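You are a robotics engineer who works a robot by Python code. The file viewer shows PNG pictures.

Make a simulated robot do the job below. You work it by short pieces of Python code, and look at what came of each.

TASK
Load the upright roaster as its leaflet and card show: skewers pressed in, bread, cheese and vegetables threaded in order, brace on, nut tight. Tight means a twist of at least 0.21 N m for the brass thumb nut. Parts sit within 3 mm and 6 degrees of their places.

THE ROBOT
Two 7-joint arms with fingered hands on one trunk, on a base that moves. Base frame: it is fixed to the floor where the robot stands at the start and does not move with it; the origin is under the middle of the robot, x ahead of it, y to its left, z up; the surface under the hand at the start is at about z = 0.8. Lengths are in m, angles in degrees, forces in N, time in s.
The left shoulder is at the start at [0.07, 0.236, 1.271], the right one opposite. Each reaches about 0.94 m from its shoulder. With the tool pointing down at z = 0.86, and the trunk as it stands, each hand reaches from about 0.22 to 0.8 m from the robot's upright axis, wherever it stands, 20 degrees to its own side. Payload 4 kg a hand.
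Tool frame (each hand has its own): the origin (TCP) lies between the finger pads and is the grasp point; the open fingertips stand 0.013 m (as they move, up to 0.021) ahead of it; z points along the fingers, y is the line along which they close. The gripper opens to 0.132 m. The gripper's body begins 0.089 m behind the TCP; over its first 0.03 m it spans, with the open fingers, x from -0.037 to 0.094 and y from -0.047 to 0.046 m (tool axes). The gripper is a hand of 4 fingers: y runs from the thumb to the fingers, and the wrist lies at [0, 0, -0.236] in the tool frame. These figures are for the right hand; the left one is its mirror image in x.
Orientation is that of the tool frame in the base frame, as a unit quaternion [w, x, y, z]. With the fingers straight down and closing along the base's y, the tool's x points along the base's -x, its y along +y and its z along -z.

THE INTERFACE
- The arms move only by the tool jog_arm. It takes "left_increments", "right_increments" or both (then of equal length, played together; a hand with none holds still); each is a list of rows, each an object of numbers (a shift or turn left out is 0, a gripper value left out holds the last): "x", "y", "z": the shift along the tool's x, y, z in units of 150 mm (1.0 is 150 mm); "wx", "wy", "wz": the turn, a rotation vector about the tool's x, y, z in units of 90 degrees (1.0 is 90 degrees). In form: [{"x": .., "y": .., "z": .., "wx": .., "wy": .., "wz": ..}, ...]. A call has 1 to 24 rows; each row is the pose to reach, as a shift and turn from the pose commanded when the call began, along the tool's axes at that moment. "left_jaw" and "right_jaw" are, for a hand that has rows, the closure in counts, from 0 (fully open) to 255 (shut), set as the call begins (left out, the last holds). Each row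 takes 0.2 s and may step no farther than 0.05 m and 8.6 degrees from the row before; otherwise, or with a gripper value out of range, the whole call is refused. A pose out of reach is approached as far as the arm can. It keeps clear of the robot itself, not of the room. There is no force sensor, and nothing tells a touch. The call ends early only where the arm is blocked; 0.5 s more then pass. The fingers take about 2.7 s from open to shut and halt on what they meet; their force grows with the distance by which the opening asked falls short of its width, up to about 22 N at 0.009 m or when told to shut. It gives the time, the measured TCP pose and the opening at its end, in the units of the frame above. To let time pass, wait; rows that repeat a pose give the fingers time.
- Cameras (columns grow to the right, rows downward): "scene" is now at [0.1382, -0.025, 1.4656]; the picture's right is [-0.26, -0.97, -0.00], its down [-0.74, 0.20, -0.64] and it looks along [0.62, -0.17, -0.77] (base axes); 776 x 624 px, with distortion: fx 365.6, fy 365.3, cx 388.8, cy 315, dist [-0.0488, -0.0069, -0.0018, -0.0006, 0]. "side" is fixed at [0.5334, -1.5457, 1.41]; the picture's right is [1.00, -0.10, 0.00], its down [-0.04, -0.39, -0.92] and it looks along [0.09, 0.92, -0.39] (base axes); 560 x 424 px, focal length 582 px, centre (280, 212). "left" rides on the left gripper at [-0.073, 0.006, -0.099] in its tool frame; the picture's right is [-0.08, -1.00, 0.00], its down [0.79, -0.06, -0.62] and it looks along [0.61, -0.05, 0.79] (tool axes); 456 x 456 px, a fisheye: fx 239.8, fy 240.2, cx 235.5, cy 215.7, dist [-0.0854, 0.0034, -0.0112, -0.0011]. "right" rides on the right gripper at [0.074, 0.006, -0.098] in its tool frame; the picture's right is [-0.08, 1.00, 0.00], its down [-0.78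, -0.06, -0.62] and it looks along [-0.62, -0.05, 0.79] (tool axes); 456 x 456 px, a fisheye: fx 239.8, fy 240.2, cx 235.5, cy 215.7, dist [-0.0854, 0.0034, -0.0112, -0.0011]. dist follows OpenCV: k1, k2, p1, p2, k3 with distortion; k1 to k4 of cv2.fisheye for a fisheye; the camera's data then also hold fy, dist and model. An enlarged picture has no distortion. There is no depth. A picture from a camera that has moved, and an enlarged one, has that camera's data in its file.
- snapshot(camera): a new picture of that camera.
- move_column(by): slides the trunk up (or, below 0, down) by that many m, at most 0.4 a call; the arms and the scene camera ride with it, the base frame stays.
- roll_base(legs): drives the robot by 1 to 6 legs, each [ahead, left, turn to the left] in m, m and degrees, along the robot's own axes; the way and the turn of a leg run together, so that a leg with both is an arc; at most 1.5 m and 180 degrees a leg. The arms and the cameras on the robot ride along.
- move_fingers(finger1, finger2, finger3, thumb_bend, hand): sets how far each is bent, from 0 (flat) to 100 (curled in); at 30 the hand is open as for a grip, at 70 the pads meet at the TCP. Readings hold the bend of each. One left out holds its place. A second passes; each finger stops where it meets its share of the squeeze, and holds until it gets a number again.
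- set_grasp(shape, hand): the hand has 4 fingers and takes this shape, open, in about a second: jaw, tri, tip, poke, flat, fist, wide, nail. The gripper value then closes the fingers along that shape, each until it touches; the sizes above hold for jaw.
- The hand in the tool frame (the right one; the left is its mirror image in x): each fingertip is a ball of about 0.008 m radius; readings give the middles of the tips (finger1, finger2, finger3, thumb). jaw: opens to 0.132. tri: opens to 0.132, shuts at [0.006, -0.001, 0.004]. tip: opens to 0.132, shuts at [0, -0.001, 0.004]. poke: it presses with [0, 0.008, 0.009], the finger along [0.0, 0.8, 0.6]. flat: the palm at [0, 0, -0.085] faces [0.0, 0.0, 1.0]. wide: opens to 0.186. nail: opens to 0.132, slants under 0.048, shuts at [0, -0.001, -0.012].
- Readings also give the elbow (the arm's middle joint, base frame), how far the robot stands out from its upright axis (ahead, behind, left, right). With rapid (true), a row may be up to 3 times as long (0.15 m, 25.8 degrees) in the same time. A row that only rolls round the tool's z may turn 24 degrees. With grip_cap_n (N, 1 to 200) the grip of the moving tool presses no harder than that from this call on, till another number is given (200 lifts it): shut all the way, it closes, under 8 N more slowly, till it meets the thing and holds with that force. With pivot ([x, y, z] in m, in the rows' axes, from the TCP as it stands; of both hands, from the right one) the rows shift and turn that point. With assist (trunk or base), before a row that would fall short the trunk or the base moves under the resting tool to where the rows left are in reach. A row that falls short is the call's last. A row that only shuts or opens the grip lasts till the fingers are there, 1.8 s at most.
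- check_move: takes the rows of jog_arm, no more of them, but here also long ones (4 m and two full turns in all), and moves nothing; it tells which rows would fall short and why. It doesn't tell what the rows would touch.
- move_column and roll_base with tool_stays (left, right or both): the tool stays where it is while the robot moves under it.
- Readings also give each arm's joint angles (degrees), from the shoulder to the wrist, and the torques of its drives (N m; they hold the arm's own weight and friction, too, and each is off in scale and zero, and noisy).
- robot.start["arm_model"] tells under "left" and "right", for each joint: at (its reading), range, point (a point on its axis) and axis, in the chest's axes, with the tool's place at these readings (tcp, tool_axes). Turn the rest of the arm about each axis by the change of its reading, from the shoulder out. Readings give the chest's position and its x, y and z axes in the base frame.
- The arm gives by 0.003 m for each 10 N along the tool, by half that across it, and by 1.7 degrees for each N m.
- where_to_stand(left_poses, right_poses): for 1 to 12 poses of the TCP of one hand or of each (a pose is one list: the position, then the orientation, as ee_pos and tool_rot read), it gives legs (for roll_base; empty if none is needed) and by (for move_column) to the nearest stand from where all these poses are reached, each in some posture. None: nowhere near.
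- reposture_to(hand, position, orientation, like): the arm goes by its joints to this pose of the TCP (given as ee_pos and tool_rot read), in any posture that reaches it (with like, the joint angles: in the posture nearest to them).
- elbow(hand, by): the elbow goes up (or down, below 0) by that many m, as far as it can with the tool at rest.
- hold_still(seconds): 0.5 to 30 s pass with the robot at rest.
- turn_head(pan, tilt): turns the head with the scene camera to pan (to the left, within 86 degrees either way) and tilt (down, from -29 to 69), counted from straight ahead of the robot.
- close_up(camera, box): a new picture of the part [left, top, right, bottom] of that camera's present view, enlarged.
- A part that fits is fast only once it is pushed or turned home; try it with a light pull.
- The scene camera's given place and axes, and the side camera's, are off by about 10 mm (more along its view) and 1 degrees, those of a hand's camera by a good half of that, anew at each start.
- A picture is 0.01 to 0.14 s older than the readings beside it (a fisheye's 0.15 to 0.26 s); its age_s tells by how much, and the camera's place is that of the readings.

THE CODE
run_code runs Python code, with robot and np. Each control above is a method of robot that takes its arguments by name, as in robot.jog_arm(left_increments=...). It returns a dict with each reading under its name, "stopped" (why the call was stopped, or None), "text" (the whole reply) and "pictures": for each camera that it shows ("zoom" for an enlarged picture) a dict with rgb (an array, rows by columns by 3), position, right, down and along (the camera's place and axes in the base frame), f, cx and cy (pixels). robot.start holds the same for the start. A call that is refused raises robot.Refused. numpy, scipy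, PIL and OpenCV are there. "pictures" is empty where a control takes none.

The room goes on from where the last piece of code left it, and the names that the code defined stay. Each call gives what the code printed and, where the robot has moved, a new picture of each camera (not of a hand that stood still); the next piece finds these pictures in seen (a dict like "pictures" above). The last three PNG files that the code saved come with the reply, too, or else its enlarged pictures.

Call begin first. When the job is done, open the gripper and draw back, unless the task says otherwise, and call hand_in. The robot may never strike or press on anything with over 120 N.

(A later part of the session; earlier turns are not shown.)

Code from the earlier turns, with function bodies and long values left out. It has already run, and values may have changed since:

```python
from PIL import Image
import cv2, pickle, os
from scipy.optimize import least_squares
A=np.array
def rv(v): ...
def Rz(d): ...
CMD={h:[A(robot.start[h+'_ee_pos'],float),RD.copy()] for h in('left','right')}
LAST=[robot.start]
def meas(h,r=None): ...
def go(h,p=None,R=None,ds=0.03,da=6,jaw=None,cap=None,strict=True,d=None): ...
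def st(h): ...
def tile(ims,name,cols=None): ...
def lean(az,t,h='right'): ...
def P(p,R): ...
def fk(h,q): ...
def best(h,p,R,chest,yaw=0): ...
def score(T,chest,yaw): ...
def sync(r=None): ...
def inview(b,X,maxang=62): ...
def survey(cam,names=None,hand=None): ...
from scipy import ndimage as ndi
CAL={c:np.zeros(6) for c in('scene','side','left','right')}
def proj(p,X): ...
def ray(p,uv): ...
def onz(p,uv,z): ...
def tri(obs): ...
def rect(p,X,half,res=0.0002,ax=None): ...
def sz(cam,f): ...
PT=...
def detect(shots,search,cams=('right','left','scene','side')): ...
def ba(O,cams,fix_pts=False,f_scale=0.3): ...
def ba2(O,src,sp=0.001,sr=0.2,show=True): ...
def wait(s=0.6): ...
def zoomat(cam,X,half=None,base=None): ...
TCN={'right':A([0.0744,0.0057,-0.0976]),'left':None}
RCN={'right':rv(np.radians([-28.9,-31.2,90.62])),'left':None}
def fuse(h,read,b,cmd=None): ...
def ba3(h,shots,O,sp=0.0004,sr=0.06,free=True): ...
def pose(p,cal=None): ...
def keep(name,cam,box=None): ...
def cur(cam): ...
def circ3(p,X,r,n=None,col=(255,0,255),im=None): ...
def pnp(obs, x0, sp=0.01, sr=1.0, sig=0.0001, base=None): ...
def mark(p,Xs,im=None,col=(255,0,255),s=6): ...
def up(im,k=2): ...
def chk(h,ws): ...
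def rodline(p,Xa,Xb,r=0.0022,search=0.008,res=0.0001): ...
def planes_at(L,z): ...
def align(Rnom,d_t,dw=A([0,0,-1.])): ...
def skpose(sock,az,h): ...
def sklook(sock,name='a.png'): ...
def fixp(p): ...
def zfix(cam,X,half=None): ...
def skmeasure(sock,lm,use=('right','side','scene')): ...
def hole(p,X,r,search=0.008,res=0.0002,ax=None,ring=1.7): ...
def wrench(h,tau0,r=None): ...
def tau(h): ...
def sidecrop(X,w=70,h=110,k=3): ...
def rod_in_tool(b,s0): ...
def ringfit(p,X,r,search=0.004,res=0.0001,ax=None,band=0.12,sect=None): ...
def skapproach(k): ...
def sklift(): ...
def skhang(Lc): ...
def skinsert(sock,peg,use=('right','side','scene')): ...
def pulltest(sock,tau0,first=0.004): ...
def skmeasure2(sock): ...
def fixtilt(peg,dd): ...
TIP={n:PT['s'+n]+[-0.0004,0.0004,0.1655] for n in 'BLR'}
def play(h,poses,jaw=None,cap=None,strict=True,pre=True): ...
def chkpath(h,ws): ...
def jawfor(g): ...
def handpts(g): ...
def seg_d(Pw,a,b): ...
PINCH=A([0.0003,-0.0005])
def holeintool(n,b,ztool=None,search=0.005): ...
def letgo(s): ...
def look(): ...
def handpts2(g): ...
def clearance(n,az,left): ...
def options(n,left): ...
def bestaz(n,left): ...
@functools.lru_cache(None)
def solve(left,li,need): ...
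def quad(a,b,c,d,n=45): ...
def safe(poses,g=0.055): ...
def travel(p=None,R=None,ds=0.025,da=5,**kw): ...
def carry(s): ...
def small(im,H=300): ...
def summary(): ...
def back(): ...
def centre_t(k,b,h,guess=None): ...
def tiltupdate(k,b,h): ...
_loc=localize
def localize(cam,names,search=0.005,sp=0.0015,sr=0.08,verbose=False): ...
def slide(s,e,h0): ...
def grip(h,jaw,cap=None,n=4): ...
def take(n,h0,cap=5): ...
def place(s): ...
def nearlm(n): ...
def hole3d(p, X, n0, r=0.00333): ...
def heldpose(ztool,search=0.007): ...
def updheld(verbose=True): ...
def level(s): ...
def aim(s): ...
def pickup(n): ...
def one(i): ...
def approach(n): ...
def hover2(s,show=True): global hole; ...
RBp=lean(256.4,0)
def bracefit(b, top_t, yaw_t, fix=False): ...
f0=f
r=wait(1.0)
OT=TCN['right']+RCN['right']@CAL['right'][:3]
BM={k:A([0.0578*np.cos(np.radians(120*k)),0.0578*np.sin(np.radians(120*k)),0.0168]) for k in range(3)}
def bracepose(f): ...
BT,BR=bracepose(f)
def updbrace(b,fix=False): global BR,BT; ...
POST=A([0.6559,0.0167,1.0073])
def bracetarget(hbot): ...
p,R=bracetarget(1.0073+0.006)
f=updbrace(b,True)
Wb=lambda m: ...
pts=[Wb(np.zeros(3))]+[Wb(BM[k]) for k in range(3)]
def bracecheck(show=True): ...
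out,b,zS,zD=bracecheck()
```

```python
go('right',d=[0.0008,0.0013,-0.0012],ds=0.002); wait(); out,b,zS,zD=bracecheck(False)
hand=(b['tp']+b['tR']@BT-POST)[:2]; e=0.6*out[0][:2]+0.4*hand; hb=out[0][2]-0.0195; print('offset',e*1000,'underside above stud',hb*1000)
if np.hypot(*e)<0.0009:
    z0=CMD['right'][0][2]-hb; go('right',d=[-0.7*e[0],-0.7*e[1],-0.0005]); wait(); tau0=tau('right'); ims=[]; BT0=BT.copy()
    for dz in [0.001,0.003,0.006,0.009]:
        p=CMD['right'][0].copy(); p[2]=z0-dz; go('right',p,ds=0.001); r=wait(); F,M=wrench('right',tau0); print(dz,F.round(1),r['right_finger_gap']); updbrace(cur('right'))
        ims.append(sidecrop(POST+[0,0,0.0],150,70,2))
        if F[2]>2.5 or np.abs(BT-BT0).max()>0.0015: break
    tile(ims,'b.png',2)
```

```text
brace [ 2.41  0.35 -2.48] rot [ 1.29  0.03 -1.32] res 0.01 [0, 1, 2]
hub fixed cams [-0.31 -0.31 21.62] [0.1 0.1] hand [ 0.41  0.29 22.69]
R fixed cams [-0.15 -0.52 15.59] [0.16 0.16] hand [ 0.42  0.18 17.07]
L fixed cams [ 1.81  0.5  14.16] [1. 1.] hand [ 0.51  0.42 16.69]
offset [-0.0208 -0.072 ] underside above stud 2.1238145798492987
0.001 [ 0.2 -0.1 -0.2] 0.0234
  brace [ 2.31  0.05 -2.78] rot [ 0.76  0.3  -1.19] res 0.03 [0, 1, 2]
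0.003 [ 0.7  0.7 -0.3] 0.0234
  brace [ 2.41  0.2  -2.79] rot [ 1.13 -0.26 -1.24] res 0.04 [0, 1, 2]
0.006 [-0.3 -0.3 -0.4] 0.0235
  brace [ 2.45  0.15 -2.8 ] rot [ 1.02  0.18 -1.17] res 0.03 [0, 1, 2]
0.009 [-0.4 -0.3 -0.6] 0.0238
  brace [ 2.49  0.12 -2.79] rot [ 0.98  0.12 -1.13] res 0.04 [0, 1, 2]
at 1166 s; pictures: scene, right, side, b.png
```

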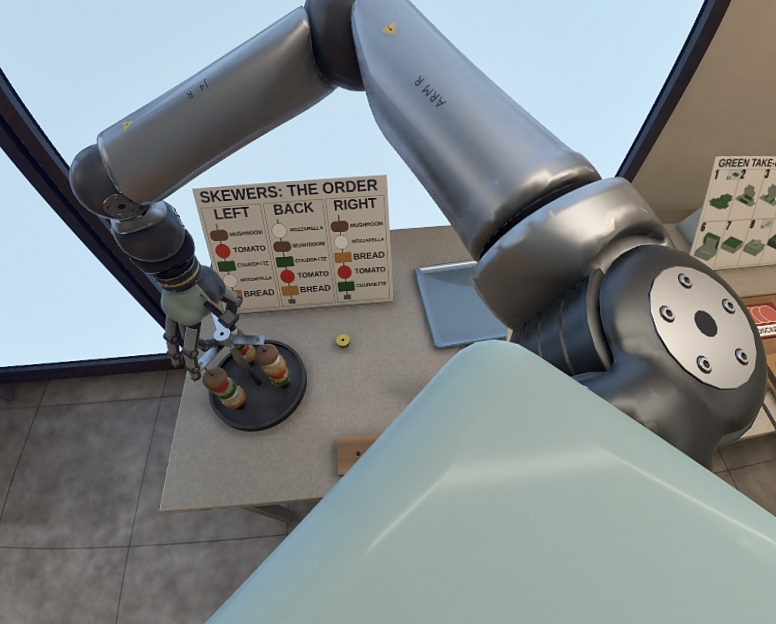

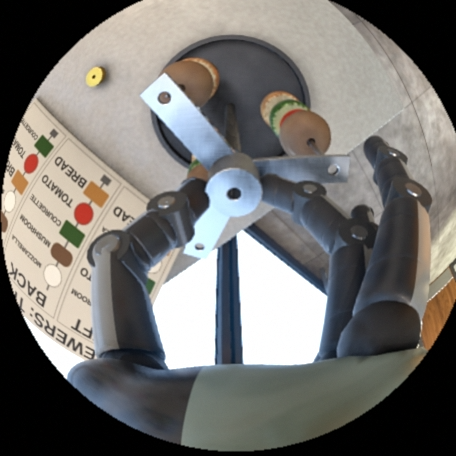

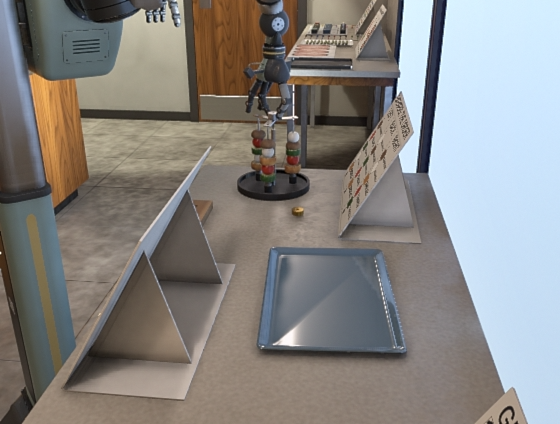

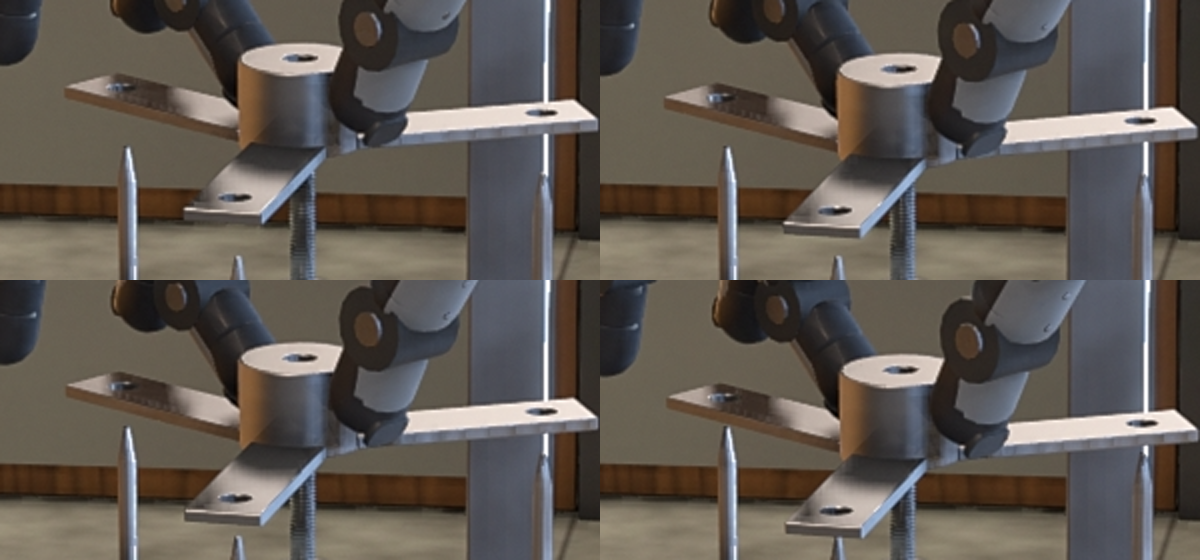

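```python
import inspect
print(CMD['right'], z0, tau0)
print(st('right'))
```

```text
[array([0.6586, 0.0193, 1.0179]), array([[-0.7691, -0.639 , -0.0117],
       [-0.6391,  0.769 ,  0.014 ],
       [ 0.0001,  0.0182, -0.9998]])] 1.0269385381648664 [21.11  0.26  5.19 -0.56 -0.36  0.07  0.3 ]
right t 1166.1 meas [0.6586 0.0184 1.0166] err mm [-0.  -0.9 -1.3] deg [ 0.17 -0.32 -0.32] gap 0.0238 q [105.6, 22.3, -116.7, 95.6, -67.1, 12.4, 63.1] elb [0.6459, -0.2564, 1.4269] tau [21.48, 0.2, 5.35, -0.82, -0.33, 0.09, 0.3]
None
at 1166 s; pictures: none, as the robot has not moved
```

```python
for i in range(5):
    go('right',d=[0,0,-0.003],ds=0.0015); wait(0.5)
    F,M=wrench('right',tau0); pm,_=meas('right')
    print('dz',round(z0-CMD['right'][0][2],4),'meas',pm.round(4),'F',F.round(1),'M',M.round(2),'gap',LAST[0].get('right_opening'))
    if F[2]>3 or np.hypot(*F[:2])>4: break
b=cur('right'); f=updbrace(b); print(BT)
tile([sidecrop(POST-[0,0,0.02],90,70,4), up(b['rgb'],1)],'a.png')
```

```text
dz 0.012 meas [0.6568 0.0185 1.0131] F [ 0.3  0.8 -0.3] M [-0.06  0.01  0.02] gap None
dz 0.015 meas [0.6595 0.0183 1.0104] F [ 0.7  1.4 -0.7] M [-0.07 -0.01  0.02] gap None
dz 0.018 meas [0.6577 0.0179 1.0076] F [ 1.3  1.9 -0.3] M [0.1  0.05 0.03] gap None
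dz 0.021 meas [0.6574 0.0185 1.0037] F [1.1 0.  0.2] M [-0.04 -0.    0.03] gap None
dz 0.024 meas [0.6581 0.0176 1.0014] F [ 0.8  1.8 -1. ] M [-0.01 -0.04 -0.03] gap None
  brace [ 2.53  0.04 -2.77] rot [ 0.77  0.67 -1.3 ] res 0.05 [0, 1, 2]
[ 0.0025  0.     -0.0028]
at 1172 s; pictures: scene, right, side, a.png
```

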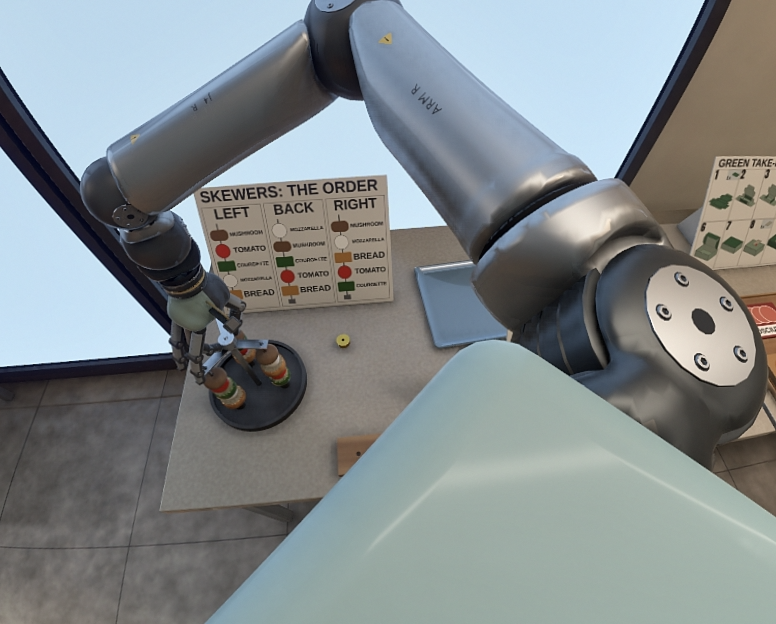

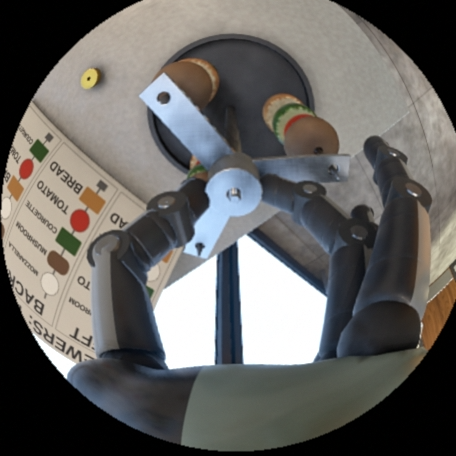

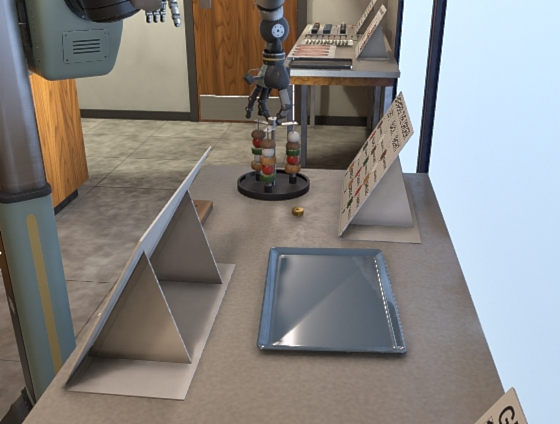

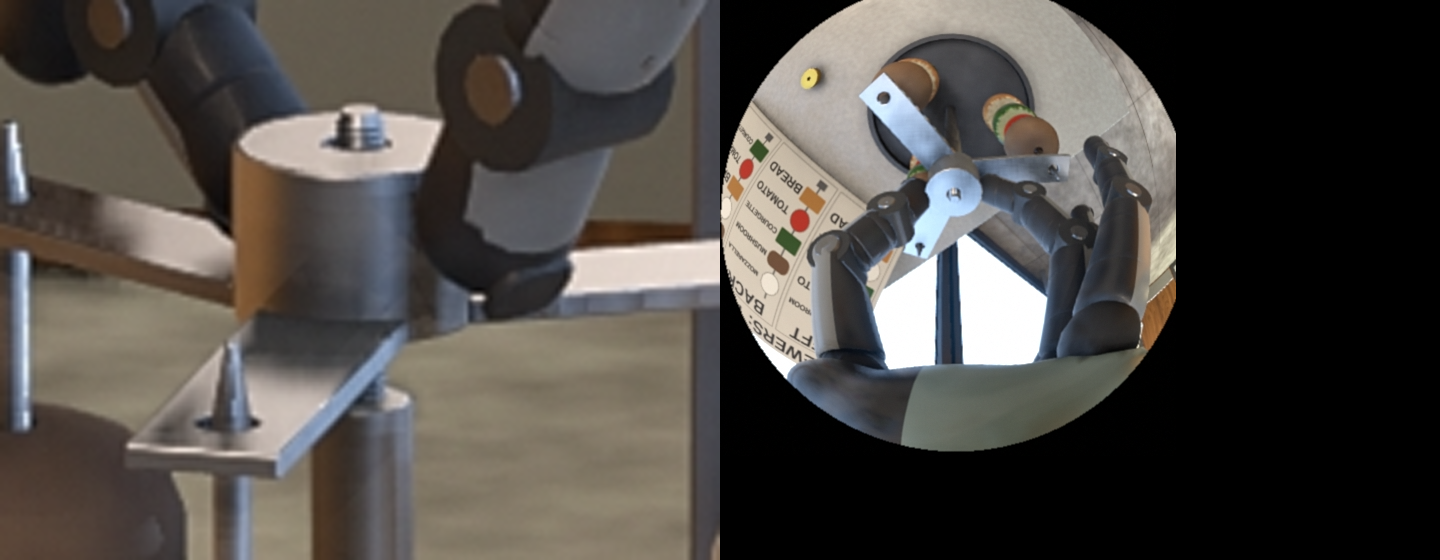

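```python
for i in range(8):
    go('right',d=[0,0,-0.003 if i<2 else -0.0012],ds=0.0015); wait(0.5)
    F,M=wrench('right',tau0); pm,_=meas('right')
    print('dz',round(z0-CMD['right'][0][2],4),'meas',pm.round(4),'F',F.round(1),'M',M.round(2))
    if F[2]>3 or np.hypot(*F[:2])>5: break
b=cur('right'); f=updbrace(b); print(BT)
tile([sidecrop(POST-[0,0,0.02],110,70,4)],'a.png')
```

```text
dz 0.027 meas [0.6583 0.0179 0.9965] F [ 0.7  1.6 -0.1] M [-0.17  0.01  0.  ]
dz 0.03 meas [0.6593 0.0179 0.9943] F [ 0.7 -0.2 -0.1] M [0.07 0.12 0.05]
dz 0.0312 meas [0.6595 0.0189 0.9947] F [ 0.6  1.4 -0.1] M [-0.05  0.14 -0.02]
dz 0.0324 meas [0.6587 0.0172 0.991 ] F [ 0.8  2.4 -0.2] M [ 0.    0.1  -0.03]
dz 0.0336 meas [0.6578 0.019  0.9909] F [-0.2  2.   0.2] M [ 0.02 -0.36 -0.02]
dz 0.0348 meas [0.6579 0.019  0.9905] F [1.2 1.5 1. ] M [0.36 0.08 0.  ]
dz 0.036 meas [0.658  0.0192 0.9898] F [1.4 2.  3.1] M [ 0.12  0.17 -0.03]
  brace [ 2.89  0.1  -3.37] rot [ 0.88  0.72 -1.35] res 0.03 [0, 1, 2]
[ 0.0029  0.0001 -0.0034]
at 1180 s; pictures: scene, right, side, a.png
```

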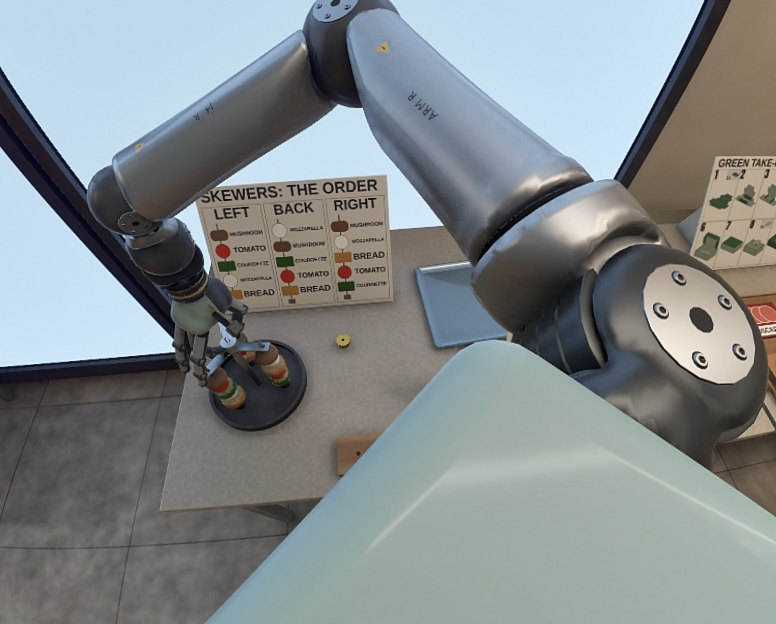

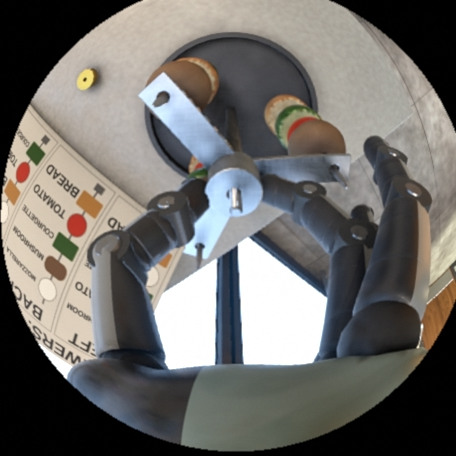

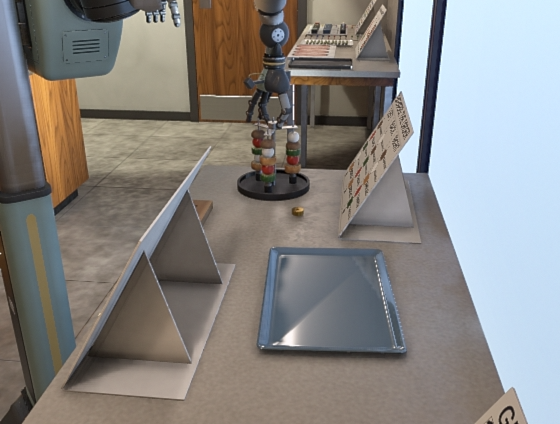

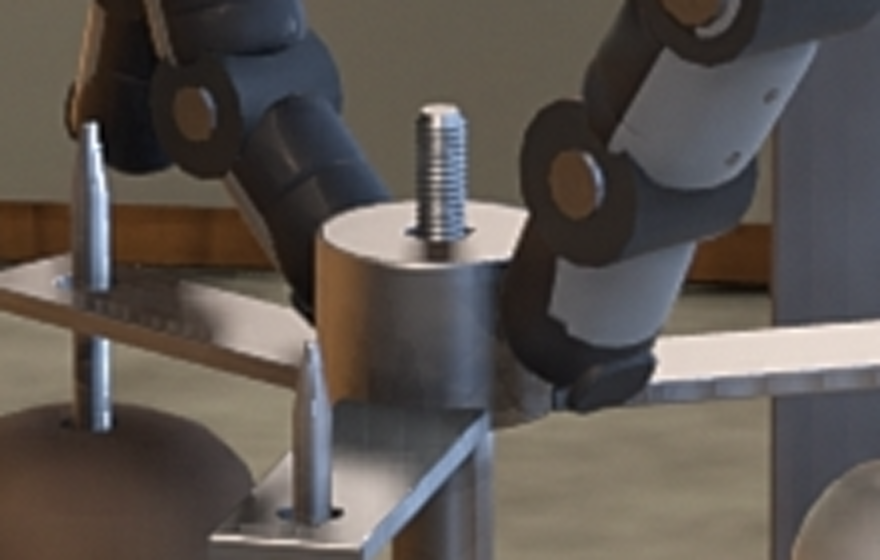

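```python
c1=sidecrop(POST-[0,0,0.02],110,70,3)
go('right',d=[0,0,-0.0012],ds=0.0015); wait(0.5)
F,M=wrench('right',tau0); pm,_=meas('right'); print('dz',round(z0-CMD['right'][0][2],4),'meas',pm.round(4),'F',F.round(1),'M',M.round(2))
c2=sidecrop(POST-[0,0,0.02],110,70,3)
go('right',d=[0,0,0.0018],ds=0.0015); wait(0.5)
F,M=wrench('right',tau0); pm,_=meas('right'); print('dz',round(z0-CMD['right'][0][2],4),'meas',pm.round(4),'F',F.round(1),'M',M.round(2))
grip('right',jawfor(0.038)); print(st('right'))
c3=sidecrop(POST-[0,0,0.02],110,70,3)
tile([c1,c2,c3],'a.png')
```

```text
dz 0.0372 meas [0.6581 0.0196 0.9892] F [1.5 2.1 4.5] M [0.08 0.23 0.05]
dz 0.0354 meas [0.6581 0.0196 0.9895] F [0.7 2.2 3. ] M [-0.08  0.07  0.03]
right t 1183.8 meas [0.6585 0.0181 0.9886] err mm [-0.1 -1.2 -2.9] deg [ 0.02 -0.25 -0.21] gap 0.0375 q [102.6, 21.9, -117.6, 94.3, -65.4, 10.0, 62.3] elb [0.6485, -0.256, 1.4118] tau [20.54, 0.1, 4.92, -0.19, -0.31, 0.11, 0.28]
None
at 1184 s; pictures: scene, right, side, a.png
```

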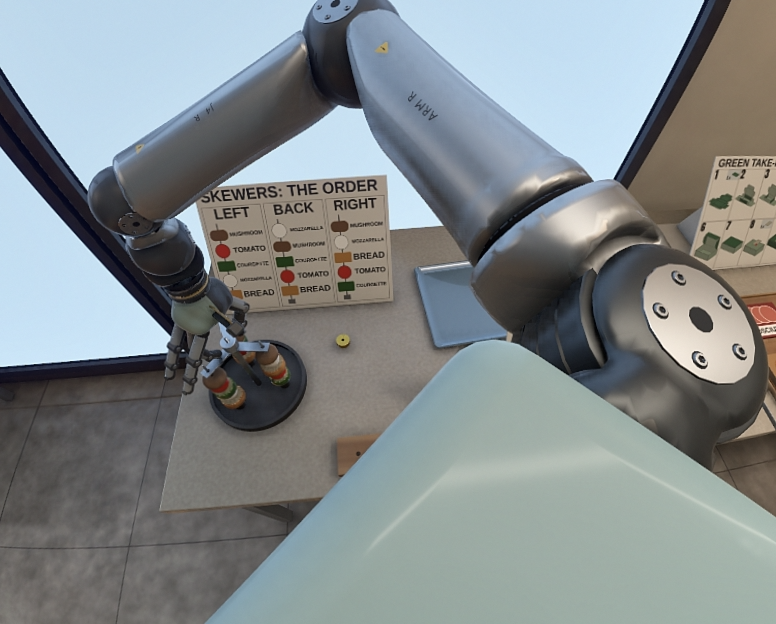

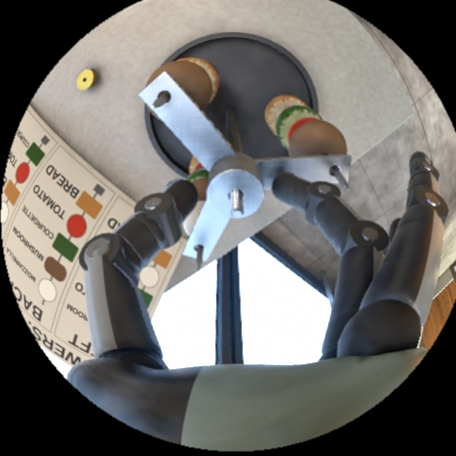

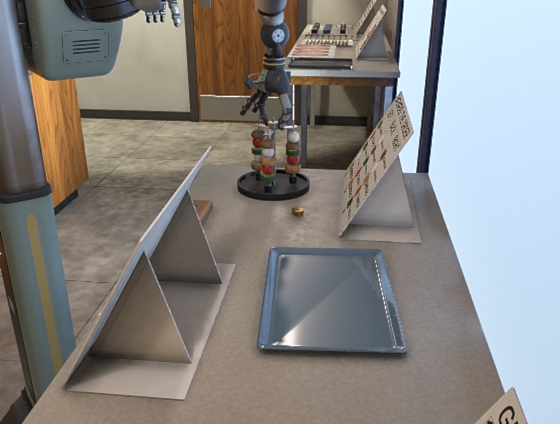

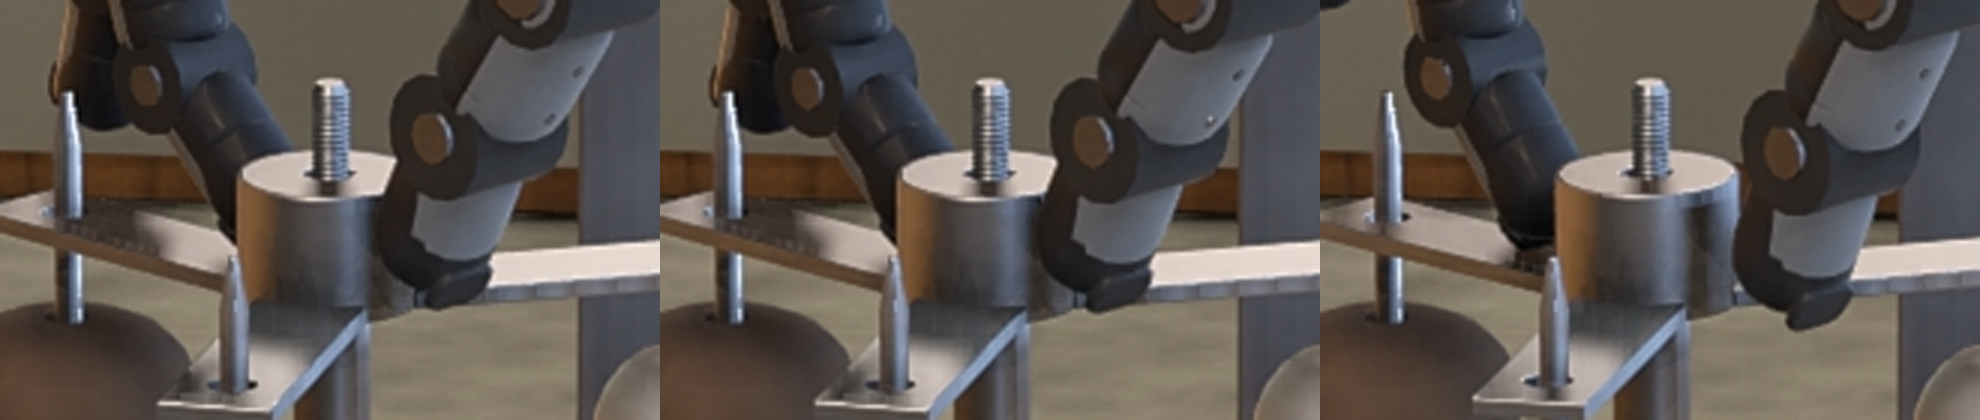

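```python
go('right',d=[0,0,0.012],ds=0.003); go('right',d=[0,0,0.047],ds=0.012); wait()
print(st('right'))
print(PT)
tile([sidecrop(POST-[0,0,0.02],130,90,4)],'a.png')
```

```text
right t 1187.1 meas [0.6576 0.018  1.0478] err mm [-1.  -1.3 -2.7] deg [-0.42 -0.04 -0.21] gap 0.0374 q [108.8, 22.4, -115.5, 96.2, -69.6, 15.6, 63.2] elb [0.6386, -0.2598, 1.4428] tau [20.17, 0.56, 4.79, -0.75, -0.32, 0.12, 0.26]
None
{'sB': array([0.7131, 0.0272, 0.8306]), 'sL': array([0.6186, 0.0599, 0.8307]), 'sR': array([ 0.6374, -0.0382,  0.8306]), 'B1': array([ 0.7993, -0.4583,  0.8278]), 'B2': array([ 0.7939, -0.5231,  0.8277]), 'M1': array([ 0.7395, -0.4469,  0.8278]), 'M2': array([ 0.7212, -0.5136,  0.8256]), 'F1': array([ 0.667 , -0.4382,  0.8255]), 'F2': array([ 0.6522, -0.5037,  0.8255]), 'nut': array([ 0.7015, -0.1844,  0.8182]), 'hub': array([ 0.5933, -0.2141,  0.822 ]), 'tip0': array([ 0.4434, -0.1502,  0.9892]), 'tip1': array([ 0.4311, -0.21  ,  0.9894]), 'tip2': array([ 0.4185, -0.2685,  0.9897]), 'post': array([0.6556, 0.0166, 1.0073]), 'shoulder': array([0.656 , 0.0168, 0.9728]), 'F3': array([ 0.6431, -0.5689,  0.8384]), 'M3': array([ 0.7178, -0.5844,  0.8341]), 'B3': array([ 0.7804, -0.5885,  0.8384]), 'F4': array([ 0.6338, -0.6337,  0.8277]), 'M4': array([ 0.7026, -0.6435,  0.8277]), 'B4': array([ 0.7716, -0.6532,  0.8277]), 'F5': array([ 0.6246, -0.6984,  0.8341]), 'M5': array([ 0.6925, -0.7081,  0.8384]), 'B5': array([ 0.7621, -0.718 ,  0.8341])}
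at 1187 s; pictures: scene, right, side, a.png
```

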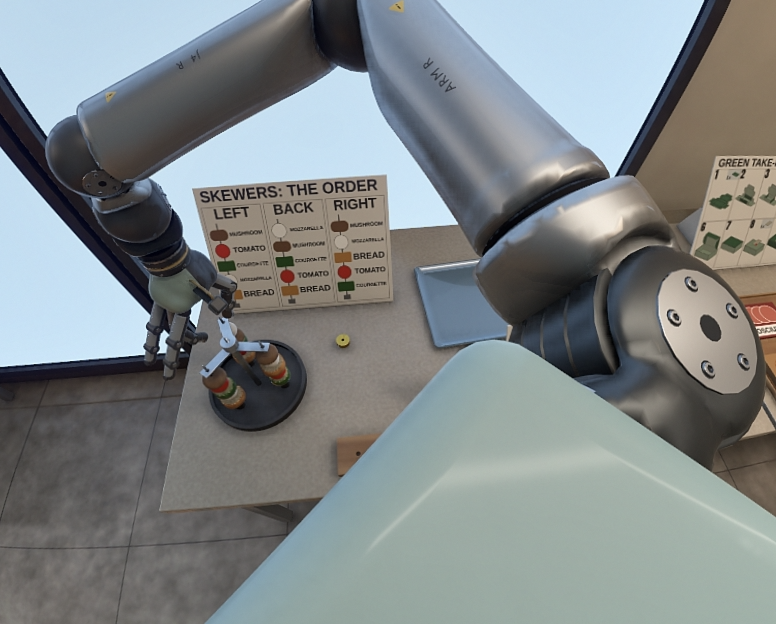

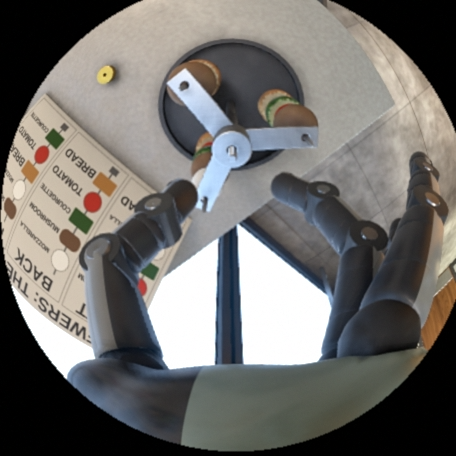

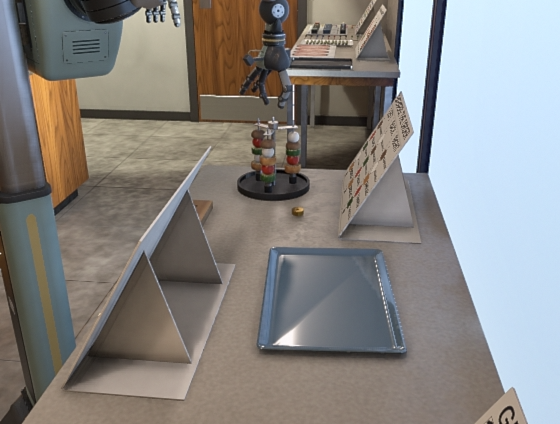

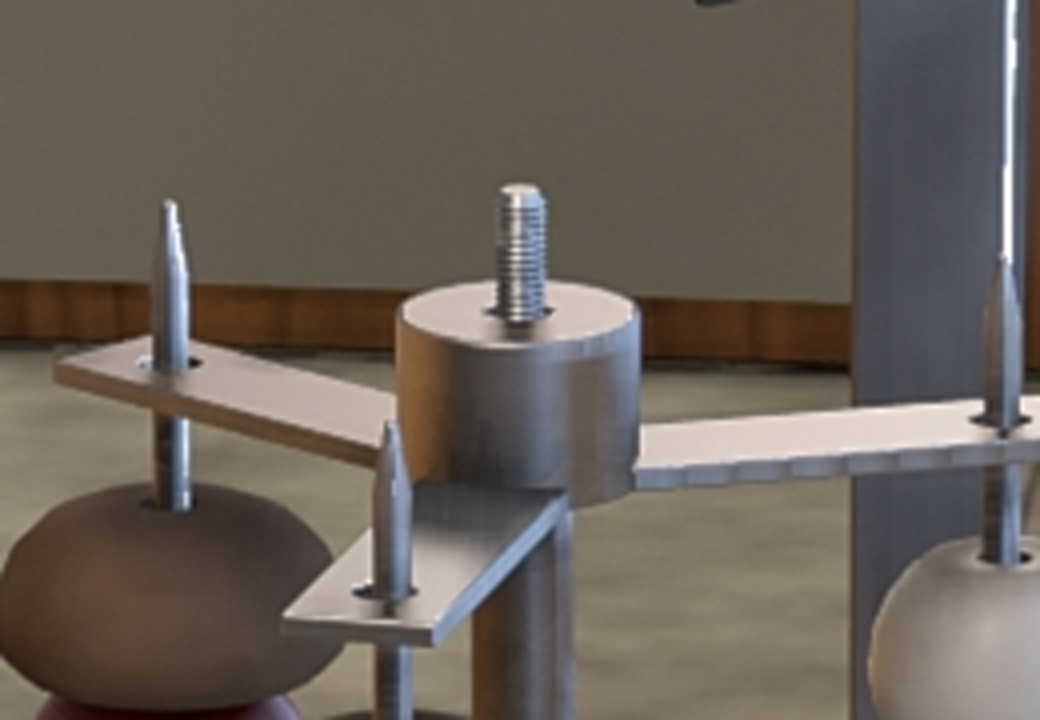

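```python
import os,glob
print(os.getcwd(), sorted(glob.glob('*.png')))
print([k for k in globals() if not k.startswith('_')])
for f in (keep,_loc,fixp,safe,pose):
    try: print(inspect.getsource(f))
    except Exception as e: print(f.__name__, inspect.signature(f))
cur('scene'); cur('side')
tile([zoomat('scene',PT['nut'],20)['rgb'],sidecrop(PT['nut'],40,35,8)],'a.png')
```

```text
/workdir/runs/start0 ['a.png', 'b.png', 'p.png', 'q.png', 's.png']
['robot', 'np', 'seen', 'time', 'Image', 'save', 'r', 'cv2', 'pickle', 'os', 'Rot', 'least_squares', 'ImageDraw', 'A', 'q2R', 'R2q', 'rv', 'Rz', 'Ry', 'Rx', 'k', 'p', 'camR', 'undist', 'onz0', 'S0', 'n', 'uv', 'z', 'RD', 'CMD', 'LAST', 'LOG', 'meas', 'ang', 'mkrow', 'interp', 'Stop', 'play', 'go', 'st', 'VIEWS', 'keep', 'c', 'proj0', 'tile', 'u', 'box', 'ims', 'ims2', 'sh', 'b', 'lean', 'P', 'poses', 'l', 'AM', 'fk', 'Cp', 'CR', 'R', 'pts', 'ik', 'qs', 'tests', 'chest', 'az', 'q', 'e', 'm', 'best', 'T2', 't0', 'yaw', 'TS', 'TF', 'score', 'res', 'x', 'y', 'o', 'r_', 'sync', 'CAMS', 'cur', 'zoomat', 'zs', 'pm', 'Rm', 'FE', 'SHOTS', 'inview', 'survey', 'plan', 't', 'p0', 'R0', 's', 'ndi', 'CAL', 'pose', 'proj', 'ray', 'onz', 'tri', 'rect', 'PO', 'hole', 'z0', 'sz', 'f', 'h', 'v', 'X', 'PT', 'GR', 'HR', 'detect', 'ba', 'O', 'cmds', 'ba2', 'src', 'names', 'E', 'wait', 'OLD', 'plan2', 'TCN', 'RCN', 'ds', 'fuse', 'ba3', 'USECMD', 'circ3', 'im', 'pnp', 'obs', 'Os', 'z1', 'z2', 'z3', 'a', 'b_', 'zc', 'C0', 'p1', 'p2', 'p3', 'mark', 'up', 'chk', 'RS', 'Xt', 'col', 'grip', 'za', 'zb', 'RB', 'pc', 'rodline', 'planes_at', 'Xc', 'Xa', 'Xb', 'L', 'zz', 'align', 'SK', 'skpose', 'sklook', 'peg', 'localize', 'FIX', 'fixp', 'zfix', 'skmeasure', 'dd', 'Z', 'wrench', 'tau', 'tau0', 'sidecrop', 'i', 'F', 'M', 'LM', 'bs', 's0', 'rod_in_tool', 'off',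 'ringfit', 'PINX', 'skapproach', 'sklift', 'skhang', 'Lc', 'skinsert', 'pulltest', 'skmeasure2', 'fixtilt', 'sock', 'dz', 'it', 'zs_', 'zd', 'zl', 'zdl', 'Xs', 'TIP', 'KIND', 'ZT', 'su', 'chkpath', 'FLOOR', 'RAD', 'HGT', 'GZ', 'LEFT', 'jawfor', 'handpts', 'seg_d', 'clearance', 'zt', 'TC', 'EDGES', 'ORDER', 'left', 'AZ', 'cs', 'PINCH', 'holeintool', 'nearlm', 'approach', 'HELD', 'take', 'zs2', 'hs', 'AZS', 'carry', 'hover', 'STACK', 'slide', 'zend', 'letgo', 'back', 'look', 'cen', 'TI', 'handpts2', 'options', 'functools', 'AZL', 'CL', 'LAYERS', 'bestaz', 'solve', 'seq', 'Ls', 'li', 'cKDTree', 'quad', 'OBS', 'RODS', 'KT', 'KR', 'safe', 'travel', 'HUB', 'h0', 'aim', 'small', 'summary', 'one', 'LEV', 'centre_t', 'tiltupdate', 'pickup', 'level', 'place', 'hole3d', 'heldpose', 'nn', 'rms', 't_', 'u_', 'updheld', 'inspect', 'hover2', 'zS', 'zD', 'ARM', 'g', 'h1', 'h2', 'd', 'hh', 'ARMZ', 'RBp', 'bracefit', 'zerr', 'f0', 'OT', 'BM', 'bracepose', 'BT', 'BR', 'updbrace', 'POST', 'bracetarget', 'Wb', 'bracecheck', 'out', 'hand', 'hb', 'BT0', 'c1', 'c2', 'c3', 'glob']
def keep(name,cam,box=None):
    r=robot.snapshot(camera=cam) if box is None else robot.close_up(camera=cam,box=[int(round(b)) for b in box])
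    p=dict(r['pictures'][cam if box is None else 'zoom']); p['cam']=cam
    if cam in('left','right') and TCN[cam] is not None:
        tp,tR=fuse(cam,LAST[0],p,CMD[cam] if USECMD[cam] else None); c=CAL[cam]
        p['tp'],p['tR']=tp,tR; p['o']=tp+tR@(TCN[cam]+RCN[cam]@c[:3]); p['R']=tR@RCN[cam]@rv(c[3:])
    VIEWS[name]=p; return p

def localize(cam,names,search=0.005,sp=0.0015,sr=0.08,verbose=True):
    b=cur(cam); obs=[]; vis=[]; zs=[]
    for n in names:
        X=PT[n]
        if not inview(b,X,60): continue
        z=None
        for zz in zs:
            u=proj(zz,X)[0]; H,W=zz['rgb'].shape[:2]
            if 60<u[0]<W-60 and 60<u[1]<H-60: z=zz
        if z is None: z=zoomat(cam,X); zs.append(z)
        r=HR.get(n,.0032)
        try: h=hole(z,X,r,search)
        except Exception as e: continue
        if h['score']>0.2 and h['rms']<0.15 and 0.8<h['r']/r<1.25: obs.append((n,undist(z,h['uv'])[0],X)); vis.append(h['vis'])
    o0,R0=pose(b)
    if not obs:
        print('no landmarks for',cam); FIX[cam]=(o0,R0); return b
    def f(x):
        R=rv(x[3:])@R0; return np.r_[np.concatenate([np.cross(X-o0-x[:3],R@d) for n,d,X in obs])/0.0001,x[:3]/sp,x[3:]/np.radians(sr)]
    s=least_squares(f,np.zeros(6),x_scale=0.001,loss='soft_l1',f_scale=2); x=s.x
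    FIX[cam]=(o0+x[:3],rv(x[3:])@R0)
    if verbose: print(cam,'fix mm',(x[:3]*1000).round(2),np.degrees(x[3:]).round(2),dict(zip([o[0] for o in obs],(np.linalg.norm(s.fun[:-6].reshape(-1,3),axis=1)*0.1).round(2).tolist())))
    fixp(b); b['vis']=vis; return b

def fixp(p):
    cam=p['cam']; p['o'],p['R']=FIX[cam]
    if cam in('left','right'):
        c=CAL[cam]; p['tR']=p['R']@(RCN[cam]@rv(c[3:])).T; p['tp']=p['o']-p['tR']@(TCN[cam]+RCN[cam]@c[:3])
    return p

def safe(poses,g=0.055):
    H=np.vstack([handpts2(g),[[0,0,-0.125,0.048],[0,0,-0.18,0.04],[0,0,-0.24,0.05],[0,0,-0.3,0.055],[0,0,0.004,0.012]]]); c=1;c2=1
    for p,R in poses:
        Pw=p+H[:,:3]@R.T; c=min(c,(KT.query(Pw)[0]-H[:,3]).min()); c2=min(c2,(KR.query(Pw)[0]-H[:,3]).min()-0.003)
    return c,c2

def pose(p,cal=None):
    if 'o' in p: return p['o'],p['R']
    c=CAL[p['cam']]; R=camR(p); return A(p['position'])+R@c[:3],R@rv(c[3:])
at 1187 s; pictures: a.png
```

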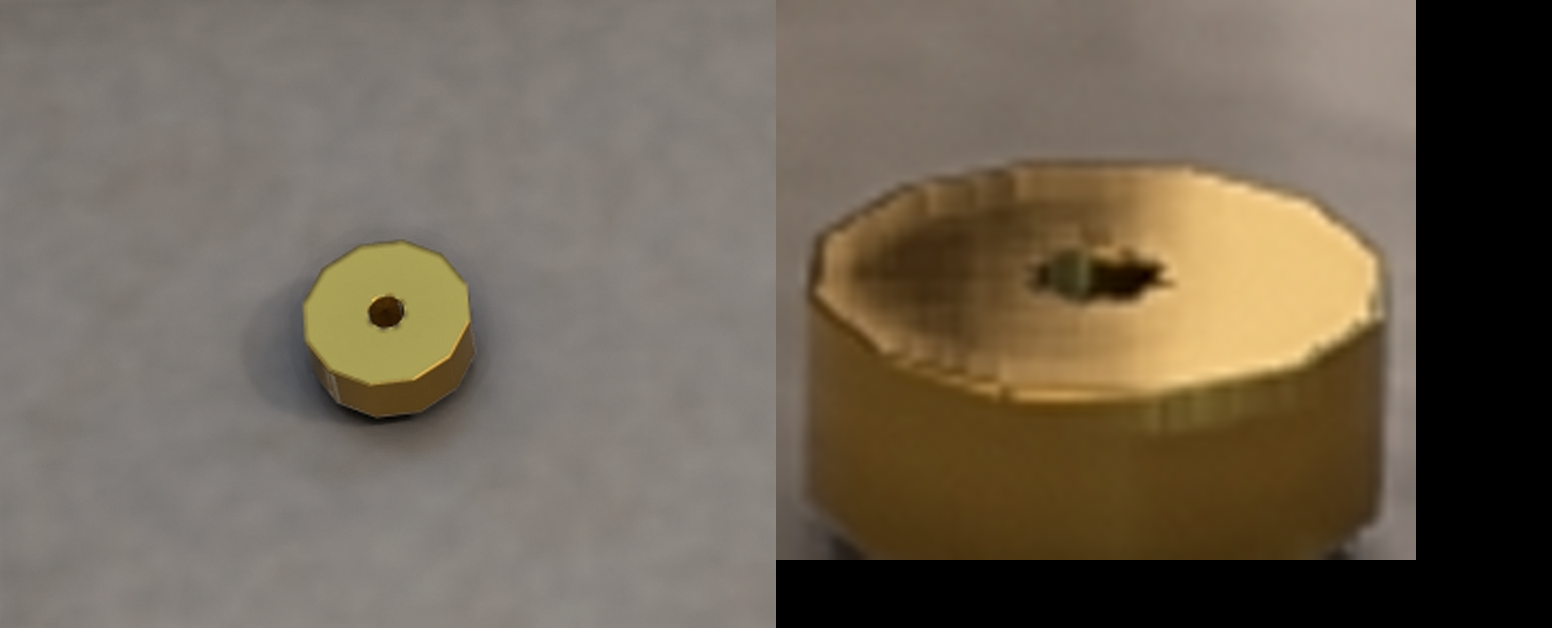

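```python
def polyfit12(p,X,ax=None,r0=0.0155,sect=None,res=0.0001):
    im,back=rect(p,X,0.022,res,ax); f=ndi.gaussian_filter(im.astype('float32'),(1.2,1.2,0)); n=im.shape[0]//2
    an=np.linspace(0,2*np.pi,180,endpoint=False); c=A([n,n],float)
    if sect is not None: an=an[sect(an)]
    t=np.linspace(r0-0.0022,r0+0.0022,67)/res
    v=np.stack([ndi.map_coordinates(f[...,k],[c[1]+np.sin(an)[:,None]*t,c[0]+np.cos(an)[:,None]*t],order=1) for k in range(3)],-1)
    G=np.linalg.norm(np.gradient(v,axis=1),axis=2); pts=c+np.c_[np.cos(an),np.sin(an)]*t[G.argmax(1)][:,None]
    def F(x):
        d=pts-x[:2]; th=np.arctan2(d[:,1],d[:,0])-x[3]; ph=(th+np.pi/12)%(np.pi/6)-np.pi/12
        return np.hypot(*d.T)*np.cos(ph)-x[2]
    s=min((least_squares(F,[n,n,r0/res,a],loss='cauchy',f_scale=1.0) for a in np.radians([0,5,10,15,20,25])),key=lambda s:s.cost); x=s.x
    Xc=back(x[0],x[1]); d=back(x[0]+100*np.cos(x[3]),x[1]+100*np.sin(x[3]))-Xc
    vis=im.copy(); vv=np.array([[x[0]+x[2]/np.cos(np.pi/12)*np.cos(x[3]+np.pi/12+k*np.pi/6),x[1]+x[2]/np.cos(np.pi/12)*np.sin(x[3]+np.pi/12+k*np.pi/6)] for k in range(12)])
    cv2.polylines(vis,[(vv*16).astype('int32')],True,(255,0,255),1,cv2.LINE_AA,4)
    return dict(X=Xc,ap=x[2]*res,flat=np.degrees(np.arctan2(d[1],d[0]))%30,rms=np.median(np.abs(s.fun))*res*1000,vis=vis,uv=proj(p,Xc)[0])
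localize('scene',['nut'],verbose=True); z=zfix('scene',PT['nut'],40); f=polyfit12(z,PT['nut']); print({k:v for k,v in f.items() if k!='vis'})
for az in (240,255,270,285):
    R=lean(az,0); print(az,safe([(A([0.7015,-0.1844,zz]),R) for zz in (0.8165,0.85,0.9,0.95,1.0,1.04)],0.045))
print('roll',[ (az,np.round(safe([(A([POST[0],POST[1],1.004]),lean(az,0))],0.045),3).tolist()) for az in range(0,360,45)])
zS=zfix('scene',POST); 
tile([f['vis'],mark(zS,[POST,TIP['L'],TIP['R'],TIP['B']])],'a.png')
```

```text
scene fix mm [-0.15  0.38 -0.1 ] [0.01 0.01 0.01] {'nut': 0.0}
{'X': array([ 0.7011, -0.1843,  0.8182]), 'ap': np.float64(0.01515414266757878), 'flat': np.float64(19.818667849757333), 'rms': np.float64(0.1731077766710712), 'uv': array([387.8798, 313.2847])}
240 (np.float64(0.06821496305596698), np.float64(0.06468563054275042))
255 (np.float64(0.0660040408209421), np.float64(0.08992607603045025))
270 (np.float64(0.06730817281464284), np.float64(0.09739170977325483))
285 (np.float64(0.07128358499817986), np.float64(0.09293289043819478))
roll [(0, [0.228, -0.013]), (45, [0.182, -0.013]), (90, [0.177, -0.013]), (135, [0.205, -0.013]), (180, [0.255, -0.013]), (225, [0.237, -0.013]), (270, [0.234, -0.013]), (315, [0.241, -0.013])]
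at 1187 s; pictures: a.png
```

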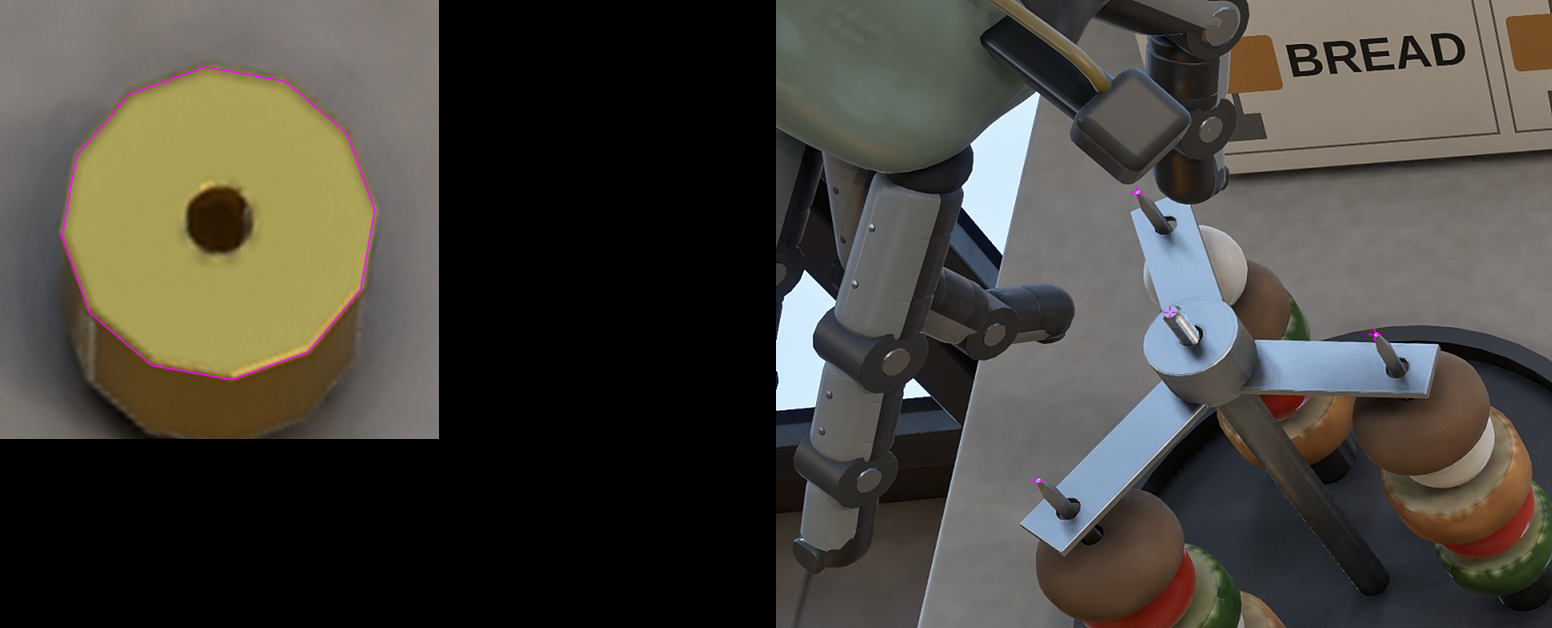

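```python
NUT=A([0.7013,-0.1844,0.8182]); RN=lean(259.8,0)
print(chkpath('right',[([0.69,-0.15,1.045],RN),([NUT[0],NUT[1],0.98],RN),([NUT[0],NUT[1],0.8165],RN)]))
travel([0.69,-0.15,1.045],RN,jaw=jawfor(0.042),cap=200); travel([NUT[0],NUT[1],0.98],RN); travel([NUT[0],NUT[1],0.89],RN); go('right',[NUT[0],NUT[1],0.853],RN,ds=0.012); wait()
print(st('right'))
def nutintool(zt,search=0.006):
    b=cur('right'); X=b['tp']+b['tR']@[PINCH[0],PINCH[1],zt]; z=zoomat('right',X,60)
    ax=(b['tR']@A([0,1.,0]),b['tR']@A([-1.,0,0]))
    h=hole(z,X,0.0033,search,res=0.0001,ring=1.5,ax=ax); f=polyfit12(z,h['X'],ax)
    f['t']=b['tR'].T@(f['X']-b['tp']); f['th']=b['tR'].T@(h['X']-b['tp']); f['hv']=h['vis']; f['z']=z; f['b']=b; f['hr']=h['r']
    return f
f=nutintool(0.853-0.8182); print(f['t']*1000,f['th']*1000,f['ap'],f['flat'],f['rms'],f['hr'])
tile([f['vis'],f['z']['rgb']],'a.png')
```

```text
every row is in reach
right t 1194.3 meas [ 0.6994 -0.1846  0.8536] err mm [-1.9 -0.2  0.6] deg [-0.34 -0.13 -0.03] gap 0.0414 q [87.3, 49.1, -121.1, 99.4, -57.5, -7.2, -0.9] elb [0.6439, -0.4144, 1.3232] tau [17.19, 0.77, 4.34, 1.72, -0.47, 0.07, 0.33]
None
[-0.9393 -1.2884 34.8   ] [-0.9048 -1.4347 34.8   ] 0.015326007864687692 19.40117235772621 0.09723789781418903 0.003398604420926968
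at 1194 s; pictures: scene, right, side, a.png
```

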